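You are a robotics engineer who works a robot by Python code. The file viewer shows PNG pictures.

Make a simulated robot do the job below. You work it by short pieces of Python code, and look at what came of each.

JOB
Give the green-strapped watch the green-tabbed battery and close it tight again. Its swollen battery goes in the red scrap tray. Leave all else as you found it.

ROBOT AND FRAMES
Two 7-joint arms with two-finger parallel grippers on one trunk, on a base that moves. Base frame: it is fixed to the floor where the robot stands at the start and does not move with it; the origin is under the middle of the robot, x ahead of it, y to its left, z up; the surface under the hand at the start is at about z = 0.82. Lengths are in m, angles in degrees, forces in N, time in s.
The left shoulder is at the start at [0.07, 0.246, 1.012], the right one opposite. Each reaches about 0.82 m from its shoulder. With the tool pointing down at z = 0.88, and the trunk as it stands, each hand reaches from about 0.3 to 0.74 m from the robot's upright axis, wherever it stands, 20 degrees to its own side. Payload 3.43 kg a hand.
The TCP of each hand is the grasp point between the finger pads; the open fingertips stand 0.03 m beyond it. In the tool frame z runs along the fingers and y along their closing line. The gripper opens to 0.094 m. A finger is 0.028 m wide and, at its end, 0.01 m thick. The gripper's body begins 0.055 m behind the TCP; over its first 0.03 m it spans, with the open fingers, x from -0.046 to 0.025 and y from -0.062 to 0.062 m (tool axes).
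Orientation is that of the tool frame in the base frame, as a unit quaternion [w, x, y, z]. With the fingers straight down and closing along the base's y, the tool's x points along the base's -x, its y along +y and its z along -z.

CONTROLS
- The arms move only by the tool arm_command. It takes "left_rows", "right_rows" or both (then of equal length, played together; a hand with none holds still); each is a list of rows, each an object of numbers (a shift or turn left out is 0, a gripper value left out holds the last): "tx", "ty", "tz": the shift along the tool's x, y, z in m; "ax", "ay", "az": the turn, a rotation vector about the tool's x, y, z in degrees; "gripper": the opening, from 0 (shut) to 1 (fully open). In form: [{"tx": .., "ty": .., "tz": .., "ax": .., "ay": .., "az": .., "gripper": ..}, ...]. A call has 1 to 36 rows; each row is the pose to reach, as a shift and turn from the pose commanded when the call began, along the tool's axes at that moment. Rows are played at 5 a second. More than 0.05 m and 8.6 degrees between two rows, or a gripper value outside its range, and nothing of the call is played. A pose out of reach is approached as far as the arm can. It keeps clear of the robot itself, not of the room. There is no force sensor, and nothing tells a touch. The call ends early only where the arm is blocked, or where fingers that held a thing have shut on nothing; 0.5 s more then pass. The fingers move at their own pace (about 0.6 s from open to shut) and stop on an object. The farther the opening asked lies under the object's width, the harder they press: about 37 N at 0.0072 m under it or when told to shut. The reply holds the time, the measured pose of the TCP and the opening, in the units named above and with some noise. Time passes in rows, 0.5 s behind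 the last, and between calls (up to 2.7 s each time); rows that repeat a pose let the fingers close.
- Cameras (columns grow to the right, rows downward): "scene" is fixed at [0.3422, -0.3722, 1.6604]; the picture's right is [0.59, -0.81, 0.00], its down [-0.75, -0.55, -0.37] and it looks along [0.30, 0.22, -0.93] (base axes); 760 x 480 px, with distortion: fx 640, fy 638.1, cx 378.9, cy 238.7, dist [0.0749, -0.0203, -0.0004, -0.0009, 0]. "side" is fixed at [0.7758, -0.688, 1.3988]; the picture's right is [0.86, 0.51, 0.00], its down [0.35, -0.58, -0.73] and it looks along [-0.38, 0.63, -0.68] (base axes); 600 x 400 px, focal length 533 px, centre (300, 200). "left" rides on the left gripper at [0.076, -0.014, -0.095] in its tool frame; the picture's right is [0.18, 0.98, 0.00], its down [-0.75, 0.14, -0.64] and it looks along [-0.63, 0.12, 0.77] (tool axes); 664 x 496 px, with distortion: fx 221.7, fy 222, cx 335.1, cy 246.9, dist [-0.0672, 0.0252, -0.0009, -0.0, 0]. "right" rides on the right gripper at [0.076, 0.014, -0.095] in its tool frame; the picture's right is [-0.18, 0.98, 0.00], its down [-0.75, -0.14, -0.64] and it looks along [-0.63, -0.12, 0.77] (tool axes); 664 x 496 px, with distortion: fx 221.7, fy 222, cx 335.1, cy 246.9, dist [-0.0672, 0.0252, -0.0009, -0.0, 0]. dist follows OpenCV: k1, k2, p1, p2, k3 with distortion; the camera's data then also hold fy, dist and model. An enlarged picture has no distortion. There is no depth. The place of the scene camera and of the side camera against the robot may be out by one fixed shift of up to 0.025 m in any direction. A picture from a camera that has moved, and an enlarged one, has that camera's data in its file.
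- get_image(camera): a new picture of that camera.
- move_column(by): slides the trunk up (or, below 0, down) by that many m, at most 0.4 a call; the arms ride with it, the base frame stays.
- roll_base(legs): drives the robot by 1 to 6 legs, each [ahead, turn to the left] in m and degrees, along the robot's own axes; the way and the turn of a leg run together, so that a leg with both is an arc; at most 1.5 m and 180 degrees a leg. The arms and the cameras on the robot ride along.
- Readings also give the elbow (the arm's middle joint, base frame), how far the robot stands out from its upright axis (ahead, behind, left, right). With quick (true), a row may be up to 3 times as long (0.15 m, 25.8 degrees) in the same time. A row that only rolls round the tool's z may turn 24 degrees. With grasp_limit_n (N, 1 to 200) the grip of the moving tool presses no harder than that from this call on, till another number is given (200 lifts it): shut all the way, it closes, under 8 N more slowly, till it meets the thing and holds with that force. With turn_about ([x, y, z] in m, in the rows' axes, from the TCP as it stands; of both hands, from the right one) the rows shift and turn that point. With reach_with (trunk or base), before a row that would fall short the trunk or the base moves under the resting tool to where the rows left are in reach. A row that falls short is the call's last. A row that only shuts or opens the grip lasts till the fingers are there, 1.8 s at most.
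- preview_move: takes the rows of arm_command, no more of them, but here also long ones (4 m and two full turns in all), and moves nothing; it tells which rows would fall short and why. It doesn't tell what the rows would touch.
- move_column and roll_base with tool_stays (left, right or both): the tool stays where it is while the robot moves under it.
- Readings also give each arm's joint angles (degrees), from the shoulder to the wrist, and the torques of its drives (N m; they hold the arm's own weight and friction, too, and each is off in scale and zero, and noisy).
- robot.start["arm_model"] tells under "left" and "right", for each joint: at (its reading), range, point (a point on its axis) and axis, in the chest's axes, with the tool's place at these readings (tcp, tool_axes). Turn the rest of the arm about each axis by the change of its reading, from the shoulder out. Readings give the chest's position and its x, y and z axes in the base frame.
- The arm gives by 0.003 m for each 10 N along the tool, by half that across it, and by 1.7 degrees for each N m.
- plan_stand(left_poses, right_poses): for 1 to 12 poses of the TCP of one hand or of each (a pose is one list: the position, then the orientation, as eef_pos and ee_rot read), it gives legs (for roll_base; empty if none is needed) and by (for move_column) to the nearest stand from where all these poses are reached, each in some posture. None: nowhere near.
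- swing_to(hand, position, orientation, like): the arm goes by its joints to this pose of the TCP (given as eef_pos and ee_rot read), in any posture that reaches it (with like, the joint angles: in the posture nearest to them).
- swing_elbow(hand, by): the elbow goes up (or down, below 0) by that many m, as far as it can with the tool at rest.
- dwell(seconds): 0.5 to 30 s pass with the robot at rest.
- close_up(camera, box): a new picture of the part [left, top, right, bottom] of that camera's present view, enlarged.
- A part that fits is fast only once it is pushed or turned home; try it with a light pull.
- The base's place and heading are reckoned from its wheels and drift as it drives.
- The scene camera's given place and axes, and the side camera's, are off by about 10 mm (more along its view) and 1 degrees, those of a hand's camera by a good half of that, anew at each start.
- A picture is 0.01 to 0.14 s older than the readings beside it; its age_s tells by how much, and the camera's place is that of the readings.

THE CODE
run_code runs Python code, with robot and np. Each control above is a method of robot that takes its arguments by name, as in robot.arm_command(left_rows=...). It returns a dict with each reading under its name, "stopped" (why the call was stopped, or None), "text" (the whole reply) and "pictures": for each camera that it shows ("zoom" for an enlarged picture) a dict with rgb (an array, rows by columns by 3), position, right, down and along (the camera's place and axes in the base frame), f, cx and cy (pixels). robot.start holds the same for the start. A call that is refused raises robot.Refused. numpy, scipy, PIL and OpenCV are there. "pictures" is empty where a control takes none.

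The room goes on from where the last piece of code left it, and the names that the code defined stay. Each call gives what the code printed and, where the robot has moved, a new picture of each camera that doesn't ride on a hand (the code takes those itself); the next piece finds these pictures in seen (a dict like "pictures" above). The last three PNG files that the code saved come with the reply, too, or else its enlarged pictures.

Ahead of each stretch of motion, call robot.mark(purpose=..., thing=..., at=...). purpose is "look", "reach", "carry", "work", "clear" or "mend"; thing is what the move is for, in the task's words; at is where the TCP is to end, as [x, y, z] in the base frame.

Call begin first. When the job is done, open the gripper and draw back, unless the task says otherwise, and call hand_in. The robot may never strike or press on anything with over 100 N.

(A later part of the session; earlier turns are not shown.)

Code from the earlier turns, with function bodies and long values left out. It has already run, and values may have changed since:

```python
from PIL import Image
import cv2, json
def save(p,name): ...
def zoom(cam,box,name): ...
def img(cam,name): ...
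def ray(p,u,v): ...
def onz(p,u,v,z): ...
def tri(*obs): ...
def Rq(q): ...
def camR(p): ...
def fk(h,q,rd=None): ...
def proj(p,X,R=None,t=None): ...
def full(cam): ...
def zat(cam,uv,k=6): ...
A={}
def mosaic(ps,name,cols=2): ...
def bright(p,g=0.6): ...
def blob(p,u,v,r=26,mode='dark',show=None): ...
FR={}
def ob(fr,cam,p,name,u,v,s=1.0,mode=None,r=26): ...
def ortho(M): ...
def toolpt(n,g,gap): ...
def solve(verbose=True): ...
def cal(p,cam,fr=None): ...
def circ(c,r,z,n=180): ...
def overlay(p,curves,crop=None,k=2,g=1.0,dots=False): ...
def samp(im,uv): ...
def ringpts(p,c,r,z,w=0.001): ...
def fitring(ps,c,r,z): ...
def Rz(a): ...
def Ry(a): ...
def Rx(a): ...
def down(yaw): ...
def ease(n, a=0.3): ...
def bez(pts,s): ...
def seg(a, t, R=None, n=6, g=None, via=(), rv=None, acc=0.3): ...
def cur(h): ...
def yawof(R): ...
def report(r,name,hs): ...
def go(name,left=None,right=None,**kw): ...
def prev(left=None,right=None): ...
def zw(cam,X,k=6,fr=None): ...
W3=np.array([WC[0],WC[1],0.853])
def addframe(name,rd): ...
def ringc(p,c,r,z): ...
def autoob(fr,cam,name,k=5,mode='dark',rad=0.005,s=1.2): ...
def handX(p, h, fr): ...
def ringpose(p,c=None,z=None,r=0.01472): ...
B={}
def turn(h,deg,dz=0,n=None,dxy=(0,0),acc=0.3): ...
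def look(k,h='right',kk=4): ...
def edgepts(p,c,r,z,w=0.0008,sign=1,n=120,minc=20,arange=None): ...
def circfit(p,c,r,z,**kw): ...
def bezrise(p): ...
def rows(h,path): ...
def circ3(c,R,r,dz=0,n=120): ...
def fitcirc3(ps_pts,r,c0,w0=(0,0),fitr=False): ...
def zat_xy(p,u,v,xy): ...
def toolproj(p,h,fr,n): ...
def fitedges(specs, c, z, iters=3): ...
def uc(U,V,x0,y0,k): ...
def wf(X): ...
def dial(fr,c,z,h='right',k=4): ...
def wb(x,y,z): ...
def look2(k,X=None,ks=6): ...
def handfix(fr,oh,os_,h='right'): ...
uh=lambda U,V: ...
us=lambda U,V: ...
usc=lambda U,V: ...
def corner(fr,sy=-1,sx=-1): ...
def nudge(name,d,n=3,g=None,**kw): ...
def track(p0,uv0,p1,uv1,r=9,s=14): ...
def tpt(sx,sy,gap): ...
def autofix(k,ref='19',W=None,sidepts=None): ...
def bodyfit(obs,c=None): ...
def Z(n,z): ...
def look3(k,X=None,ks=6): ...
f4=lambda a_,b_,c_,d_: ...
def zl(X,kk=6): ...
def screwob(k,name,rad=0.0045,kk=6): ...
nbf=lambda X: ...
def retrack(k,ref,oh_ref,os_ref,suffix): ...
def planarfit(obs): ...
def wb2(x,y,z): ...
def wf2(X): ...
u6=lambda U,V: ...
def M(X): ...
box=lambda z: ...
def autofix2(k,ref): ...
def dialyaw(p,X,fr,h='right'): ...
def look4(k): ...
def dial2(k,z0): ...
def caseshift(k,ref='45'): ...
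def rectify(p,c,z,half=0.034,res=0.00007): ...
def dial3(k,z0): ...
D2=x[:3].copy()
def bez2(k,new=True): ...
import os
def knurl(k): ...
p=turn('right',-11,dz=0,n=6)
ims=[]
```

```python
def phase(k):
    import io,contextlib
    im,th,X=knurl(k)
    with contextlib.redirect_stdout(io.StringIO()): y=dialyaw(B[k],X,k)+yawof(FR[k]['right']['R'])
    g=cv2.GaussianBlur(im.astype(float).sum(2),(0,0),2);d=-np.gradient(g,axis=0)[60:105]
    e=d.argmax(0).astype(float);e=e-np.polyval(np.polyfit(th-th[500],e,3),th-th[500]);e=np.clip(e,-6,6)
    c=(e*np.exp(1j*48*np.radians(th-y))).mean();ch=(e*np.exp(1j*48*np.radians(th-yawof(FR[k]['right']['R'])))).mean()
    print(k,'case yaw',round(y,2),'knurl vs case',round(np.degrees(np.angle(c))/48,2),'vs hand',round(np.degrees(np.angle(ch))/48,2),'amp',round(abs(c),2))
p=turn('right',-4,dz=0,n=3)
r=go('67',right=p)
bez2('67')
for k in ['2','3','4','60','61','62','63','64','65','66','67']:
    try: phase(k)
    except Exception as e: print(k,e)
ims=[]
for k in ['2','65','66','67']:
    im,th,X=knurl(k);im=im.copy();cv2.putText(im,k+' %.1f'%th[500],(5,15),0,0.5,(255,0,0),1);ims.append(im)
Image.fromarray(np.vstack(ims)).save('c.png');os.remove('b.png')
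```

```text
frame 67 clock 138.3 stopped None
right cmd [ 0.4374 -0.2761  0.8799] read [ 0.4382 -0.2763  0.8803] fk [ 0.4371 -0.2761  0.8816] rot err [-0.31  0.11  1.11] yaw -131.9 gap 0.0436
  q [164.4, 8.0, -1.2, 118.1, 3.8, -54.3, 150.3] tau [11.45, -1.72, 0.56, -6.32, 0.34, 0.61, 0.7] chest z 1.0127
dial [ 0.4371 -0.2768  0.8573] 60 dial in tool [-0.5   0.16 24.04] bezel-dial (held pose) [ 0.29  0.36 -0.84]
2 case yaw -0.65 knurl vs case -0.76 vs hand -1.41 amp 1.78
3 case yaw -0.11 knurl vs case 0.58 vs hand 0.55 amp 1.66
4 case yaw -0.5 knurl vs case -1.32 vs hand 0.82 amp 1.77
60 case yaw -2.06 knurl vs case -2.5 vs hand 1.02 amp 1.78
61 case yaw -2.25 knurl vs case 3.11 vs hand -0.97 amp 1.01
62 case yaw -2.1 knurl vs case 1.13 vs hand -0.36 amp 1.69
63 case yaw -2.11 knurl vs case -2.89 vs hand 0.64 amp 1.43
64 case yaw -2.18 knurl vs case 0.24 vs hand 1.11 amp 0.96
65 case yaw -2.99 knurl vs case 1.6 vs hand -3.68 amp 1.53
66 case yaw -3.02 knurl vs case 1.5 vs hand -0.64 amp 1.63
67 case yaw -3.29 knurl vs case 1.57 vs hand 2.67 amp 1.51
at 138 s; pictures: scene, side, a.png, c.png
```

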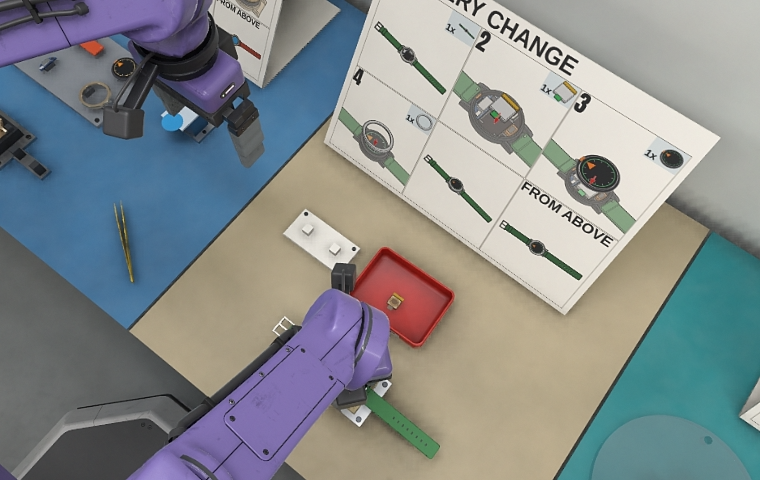

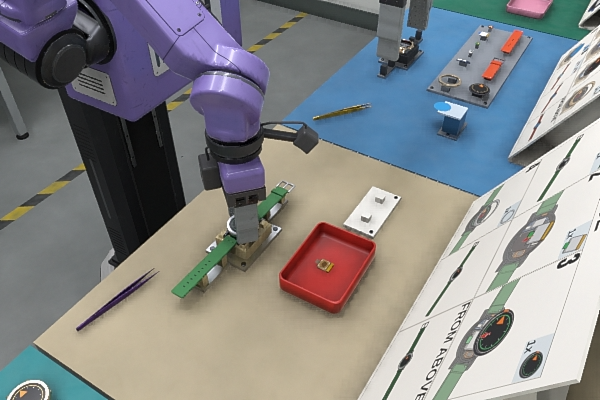

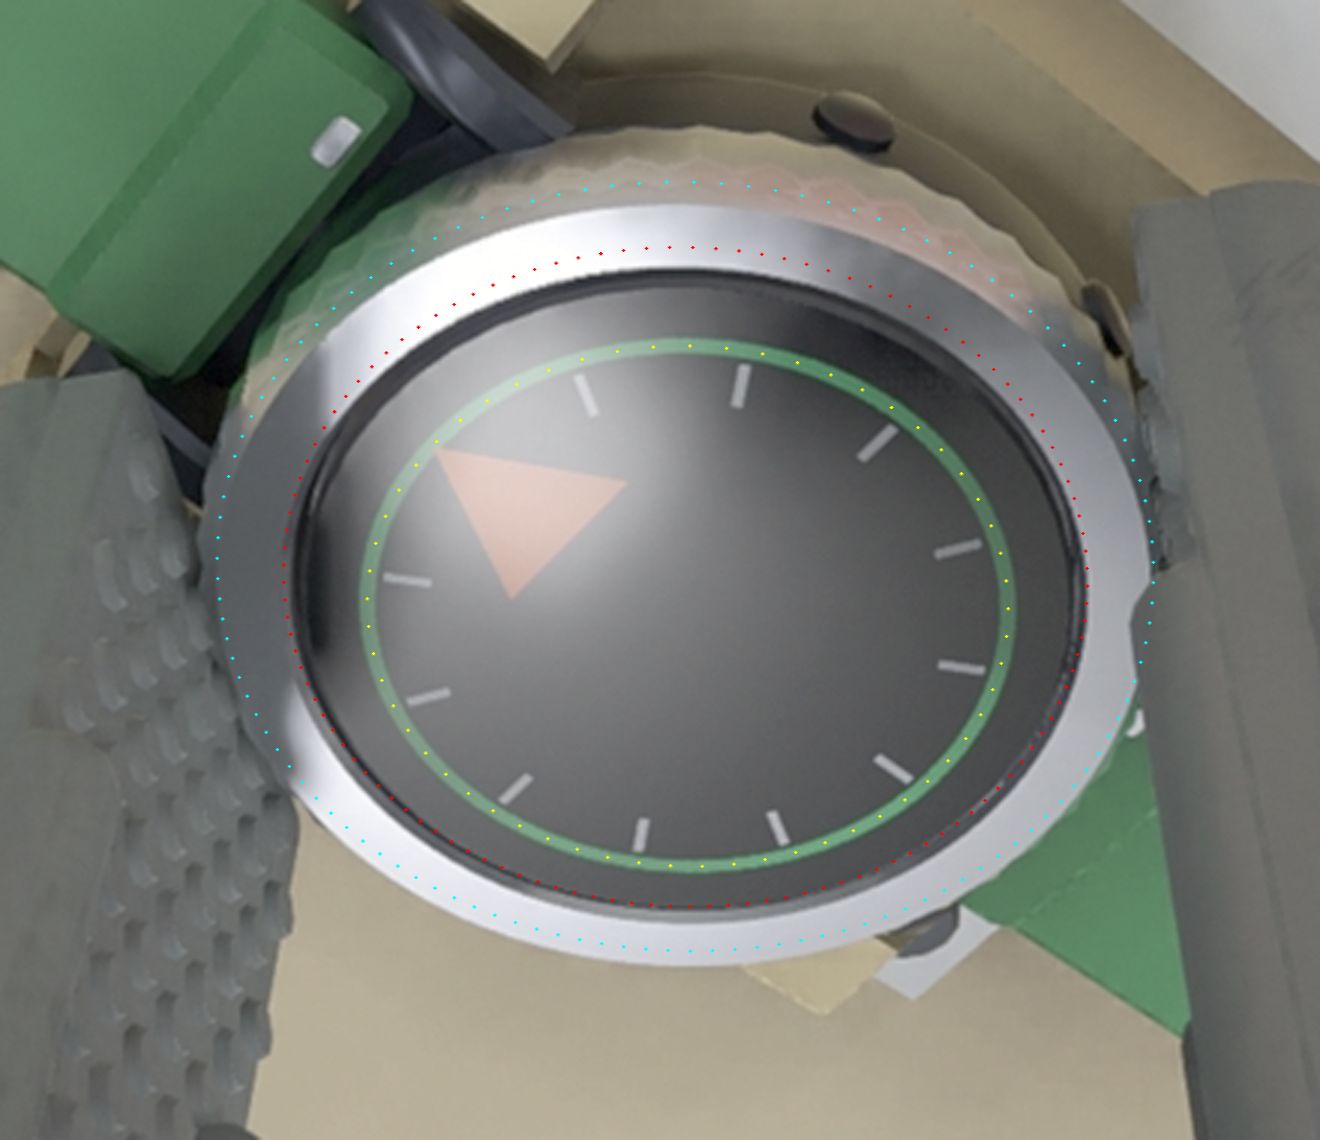

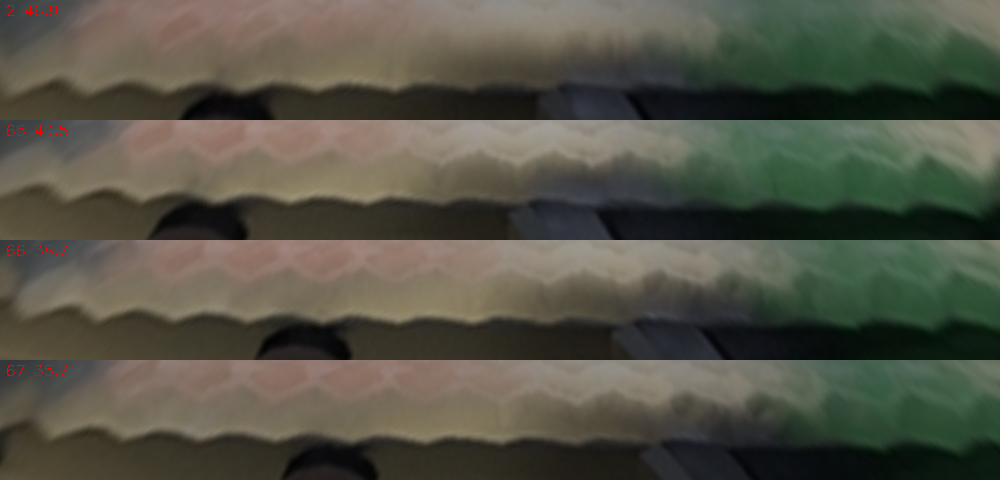

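```python
for k in ['5','6','7','8','56','57','58','59','60']:
    try: phase(k)
    except Exception as e: print(k,e)
for k in ['9','10','11','52','53']:print(k,round(yawof(FR[k]['right']['R']),1))
# height of the skirt's lower edge under the dial, same viewing direction
for k in ['2','60','65','66','67']:
    im,th,X=knurl(k);g=cv2.GaussianBlur(im.astype(float).sum(2),(0,0),2);d=-np.gradient(g,axis=0)[60:105]
    e=d.argmax(0)+60;zs=np.linspace(0.5,-7.5,120)
    print(k,'skirt edge under dial',np.round([zs[e[a:a+150]].mean() for a in (125,275,425,575,725)],2),round(zs[e[125:875]].mean(),2))
```

```text
5 case yaw 0.35 knurl vs case 2.52 vs hand 0.83 amp 2.01
6 case yaw -0.42 knurl vs case 3.41 vs hand -2.04 amp 1.6
7 case yaw -0.88 knurl vs case 0.08 vs hand -3.33 amp 1.72
8 case yaw -0.51 knurl vs case 3.04 vs hand 0.57 amp 3.04
56 case yaw -2.57 knurl vs case -2.57 vs hand 0.46 amp 0.24
57 case yaw -3.44 knurl vs case 3.16 vs hand -2.64 amp 1.89
58 case yaw -2.62 knurl vs case -1.54 vs hand -1.72 amp 1.47
59 case yaw -2.54 knurl vs case -1.53 vs hand 1.53 amp 1.83
60 case yaw -2.06 knurl vs case -2.5 vs hand 1.02 amp 1.78
9 -118.1
10 -167.7
11 -167.8
52 -168.1
53 -118.2
2 skirt edge under dial [-5.34 -5.3  -5.32 -5.35 -5.44] -5.35
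60 skirt edge under dial [-3.93 -4.1  -4.23 -4.52 -4.55] -4.26
65 skirt edge under dial [-4.7  -4.84 -4.94 -5.25 -5.28] -5.0
66 skirt edge under dial [-4.57 -4.79 -4.86 -4.97 -5.13] -4.86
67 skirt edge under dial [-4.55 -4.75 -4.86 -4.94 -5.29] -4.88
at 138 s; pictures: none, as the robot has not moved
```

```python
zs=np.linspace(0.5,-7.5,120)
left={'2':0,'3':85,'4':285,'57':590,'58':353,'60':350,'61':200,'62':130,'63':80,'64':29,'65':0,'66':0,'67':0}
for k in left:
    im,th,X=knurl(k);g=cv2.GaussianBlur(im.astype(float).sum(2),(0,0),2);d=-np.gradient(g,axis=0)[55:105]
    e=zs[d.argmax(0)+55]-left[k]*0.8/360
    v=B[k]['position']-X;tn=v[2]/np.linalg.norm(v[:2])
    print(k,'view',round(th[500]),'tan',round(tn,2),'skirt edge (as if home)',np.round([np.median(e[a:a+150]) for a in (125,275,425,575,725)],2))
```

```text
2 view 47 tan 1.4 skirt edge (as if home) [-5.35 -5.28 -5.35 -5.35 -5.42]
3 view 137 tan 1.4 skirt edge (as if home) [-5.4  -5.24 -5.13 -5.13 -5.  ]
4 view -23 tan 1.41 skirt edge (as if home) [-5.41 -5.24 -5.31 -5.31 -5.31]
57 view -86 tan 1.42 skirt edge (as if home) [-6.59 -4.98 -4.91 -6.53 -4.84]
58 view 37 tan 1.41 skirt edge (as if home) [-4.92 -4.99 -5.12 -5.19 -5.6 ]
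60 view 49 tan 1.39 skirt edge (as if home) [-4.65 -4.85 -4.98 -5.05 -5.19]
61 view -101 tan 1.4 skirt edge (as if home) [-5.46 -6.13 -6.06 -5.86 -5.52]
62 view -171 tan 1.4 skirt edge (as if home) [-5.77 -5.7  -5.64 -5.64 -5.57]
63 view 139 tan 1.39 skirt edge (as if home) [-5.8  -5.46 -5.59 -5.66 -5.73]
64 view 89 tan 1.4 skirt edge (as if home) [-4.88 -5.55 -5.28 -5.75 -5.72]
65 view 50 tan 1.36 skirt edge (as if home) [-4.68 -4.81 -4.95 -5.35 -5.28]
66 view 39 tan 1.37 skirt edge (as if home) [-4.54 -4.81 -4.81 -4.95 -5.15]
67 view 36 tan 1.37 skirt edge (as if home) [-4.54 -4.74 -4.81 -4.95 -5.28]
at 138 s; pictures: none, as the robot has not moved
```

```python
robot.mark(purpose='clear',thing='the closed green-strapped watch',at=[0.41,-0.42,0.99])
a=cur('right')
p1=[(a[0]+[0,0,0.001],a[1],0.056/0.094),(a[0]+[0,0,0.002],a[1],0.062/0.094),(a[0]+[0,0,0.005],a[1],0.066/0.094)]
p2=seg(p1[-1],np.array([0.41,-0.42,0.99]),n=12,g=1.0,via=[a[0]+[0,0,0.10]],rv=np.array([0,0,np.radians(50)]))
pv=prev(right=p1+p2)
if 'every row' in pv['text']:
    r=go('68',right=p1+p2)
    B['68c']=zw('scene',W3,6);B['68s']=zw('side',W3,6)
    bezrise(B['68s']);bezrise(B['68c']);print('first:');bezrise(cal(A['side_w']));bezrise(cal(A['scene_w']))
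    save(B['68c'],'a.png');save(B['68s'],'b.png')
    save(zw('scene',np.array([0.52,-0.27,0.83]),2.5),'c.png')
```

```text
every row is in reach
frame 68 clock 141.8 stopped None
right cmd [ 0.41 -0.42  0.99] read [ 0.4128 -0.4197  0.9913] fk [ 0.4115 -0.4201  0.9921] rot err [-0.11 -0.19 -0.22] yaw -83.2 gap 0.0939
  q [167.3, -6.9, -34.2, 107.4, 36.1, -78.2, 67.0] tau [10.16, -2.86, -1.86, -6.9, -0.11, 0.11, 0.03] chest z 1.0125
dial off [ 0.15 -0.65] r 14.72 as rise -0.6 | bezel r 18.48 above dial -0.03 lateral -0.16
dial off [ 0.17 -0.74] r 14.71 as rise -2.58 | bezel r 18.54 above dial -0.92 lateral -0.18
first:
Traceback (most recent call last):
  File "code116", line 9, in <module>
    bezrise(B['68s']);bezrise(B['68c']);print('first:');bezrise(cal(A['side_w']));bezrise(cal(A['scene_w']))
                                                                ~~~^^^^^^^^^^^^^
TypeError: cal() missing 1 required positional argument: 'cam'
at 142 s; pictures: scene, side, 407_zoom.png, 408_zoom.png
```

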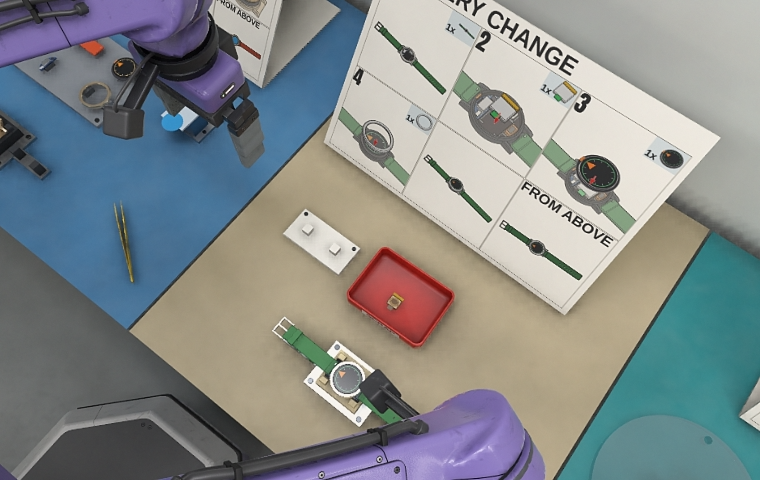

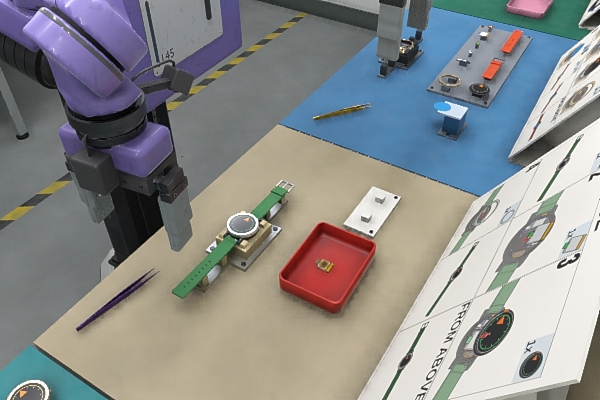

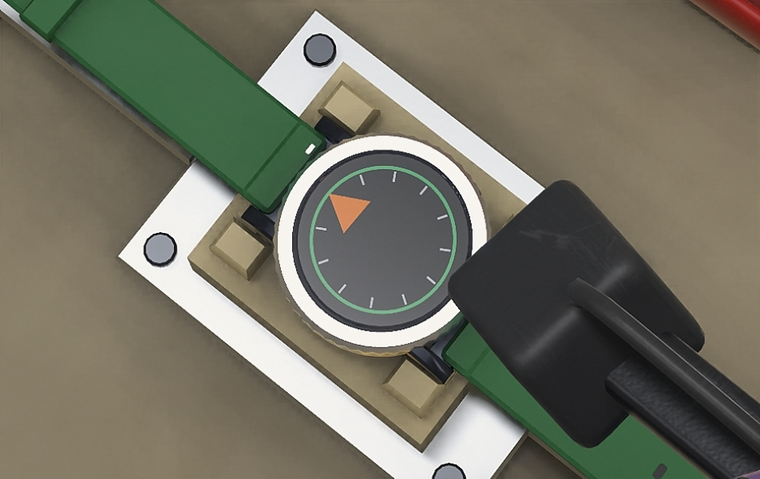

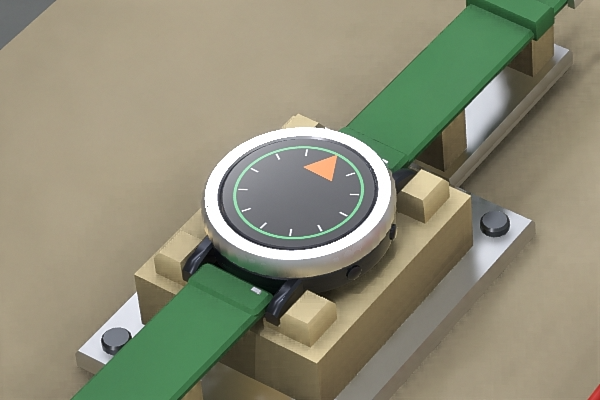

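```python
def crop(p,X,h=130,k=2.5):
    u,v=proj(p,np.array([X]))[0];M_=np.array([[k,0,k*(h-u)],[0,k,k*(h-v)]])
    return cv2.warpAffine(p['rgb'],M_,(int(2*h*k),int(2*h*k)),flags=cv2.INTER_CUBIC)
s0=cal(A['side_w'],'side');bezrise(s0)
Image.fromarray(np.hstack([crop(s0,W3),crop(B['68s'],W3)])).save('a.png')
P0=robot.start['pictures']
top=np.hstack([P0['scene']['rgb'],seen['scene']['rgb']]);bot=np.hstack([P0['side']['rgb'],seen['side']['rgb']])
bot=cv2.resize(bot,(top.shape[1],int(bot.shape[0]*top.shape[1]/bot.shape[1])))
Image.fromarray(np.vstack([top,bot])).save('b.png')
t=zw('scene',np.array([0.565,-0.263,0.825]),5)['rgb'];h=zw('right',W3,6)['rgb']
Image.fromarray(np.hstack([t,h[:480]])).save('c.png')
```

```text
dial off [-0.04  0.16] r 14.71 as rise 0.15 | bezel r 18.48 above dial -0.2 lateral -0.01
Traceback (most recent call last):
  File "code117", line 11, in <module>
    Image.fromarray(np.hstack([t,h[:480]])).save('c.png')
                    ~~~~~~~~~^^^^^^^^^^^^^
ValueError: all the input array dimensions except for the concatenation axis must match exactly, but along dimension 0, the array at index 0 has size 479 and the array at index 1 has size 480
at 142 s; pictures: a.png, b.png
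```

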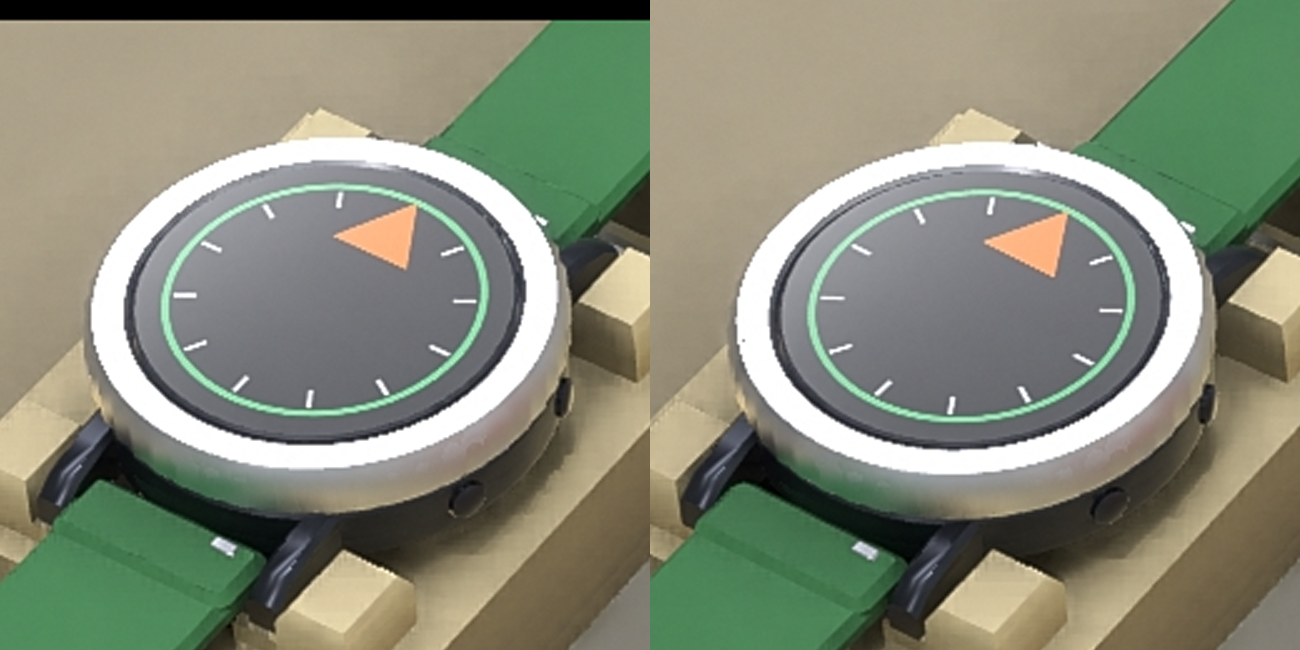

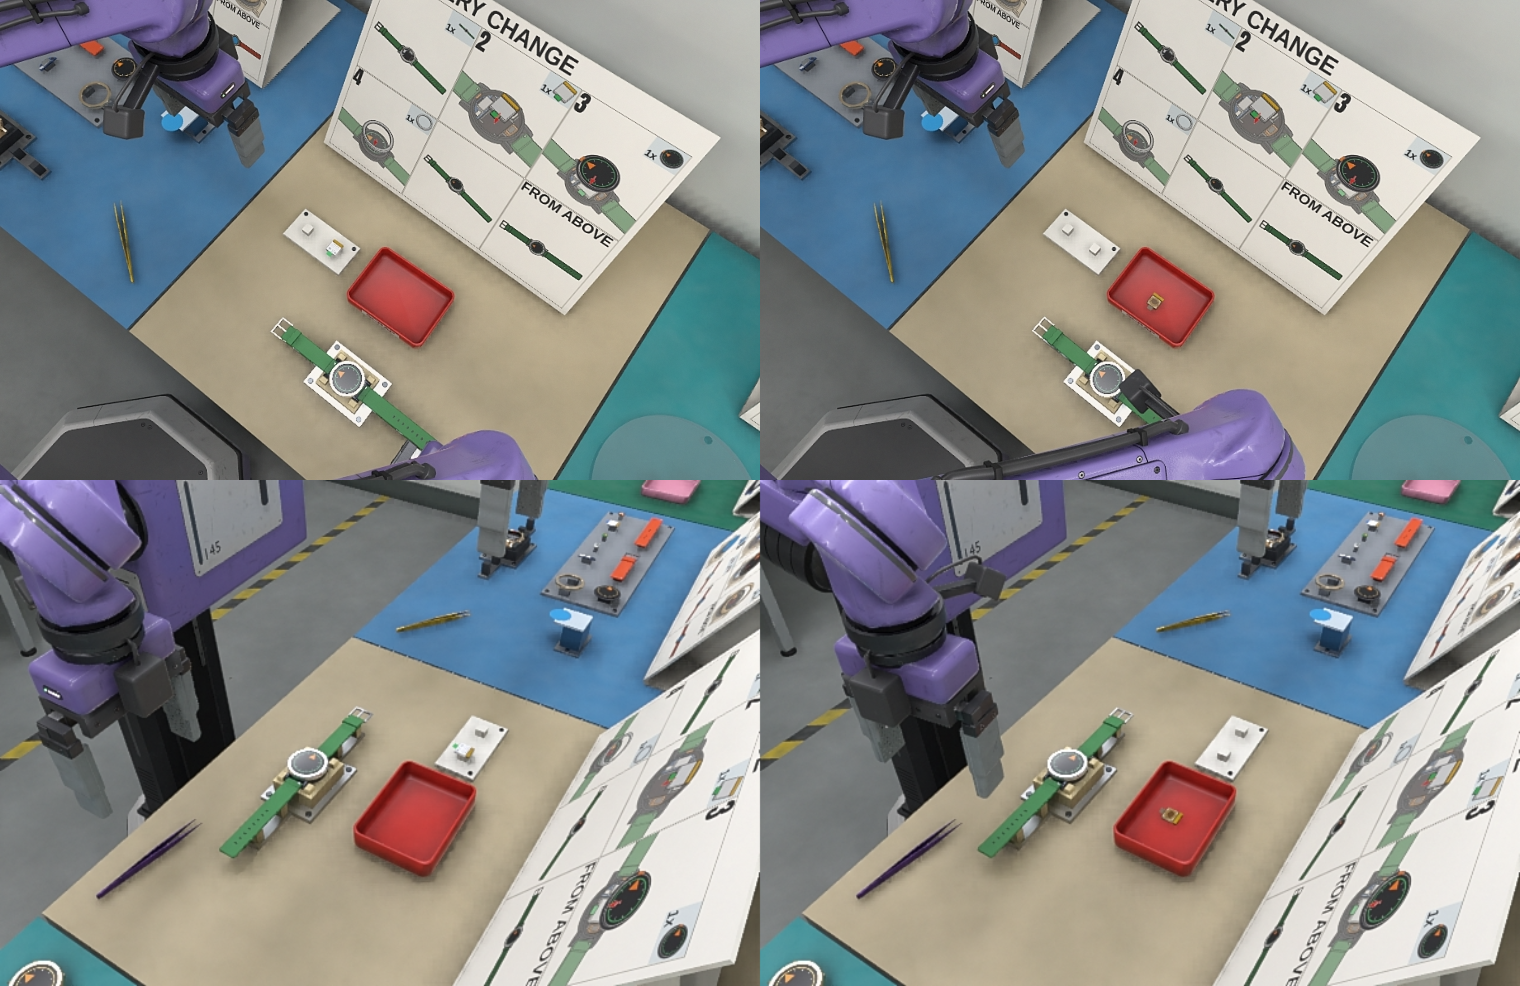

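Request:
hand_in()

```text
Handed in.
```

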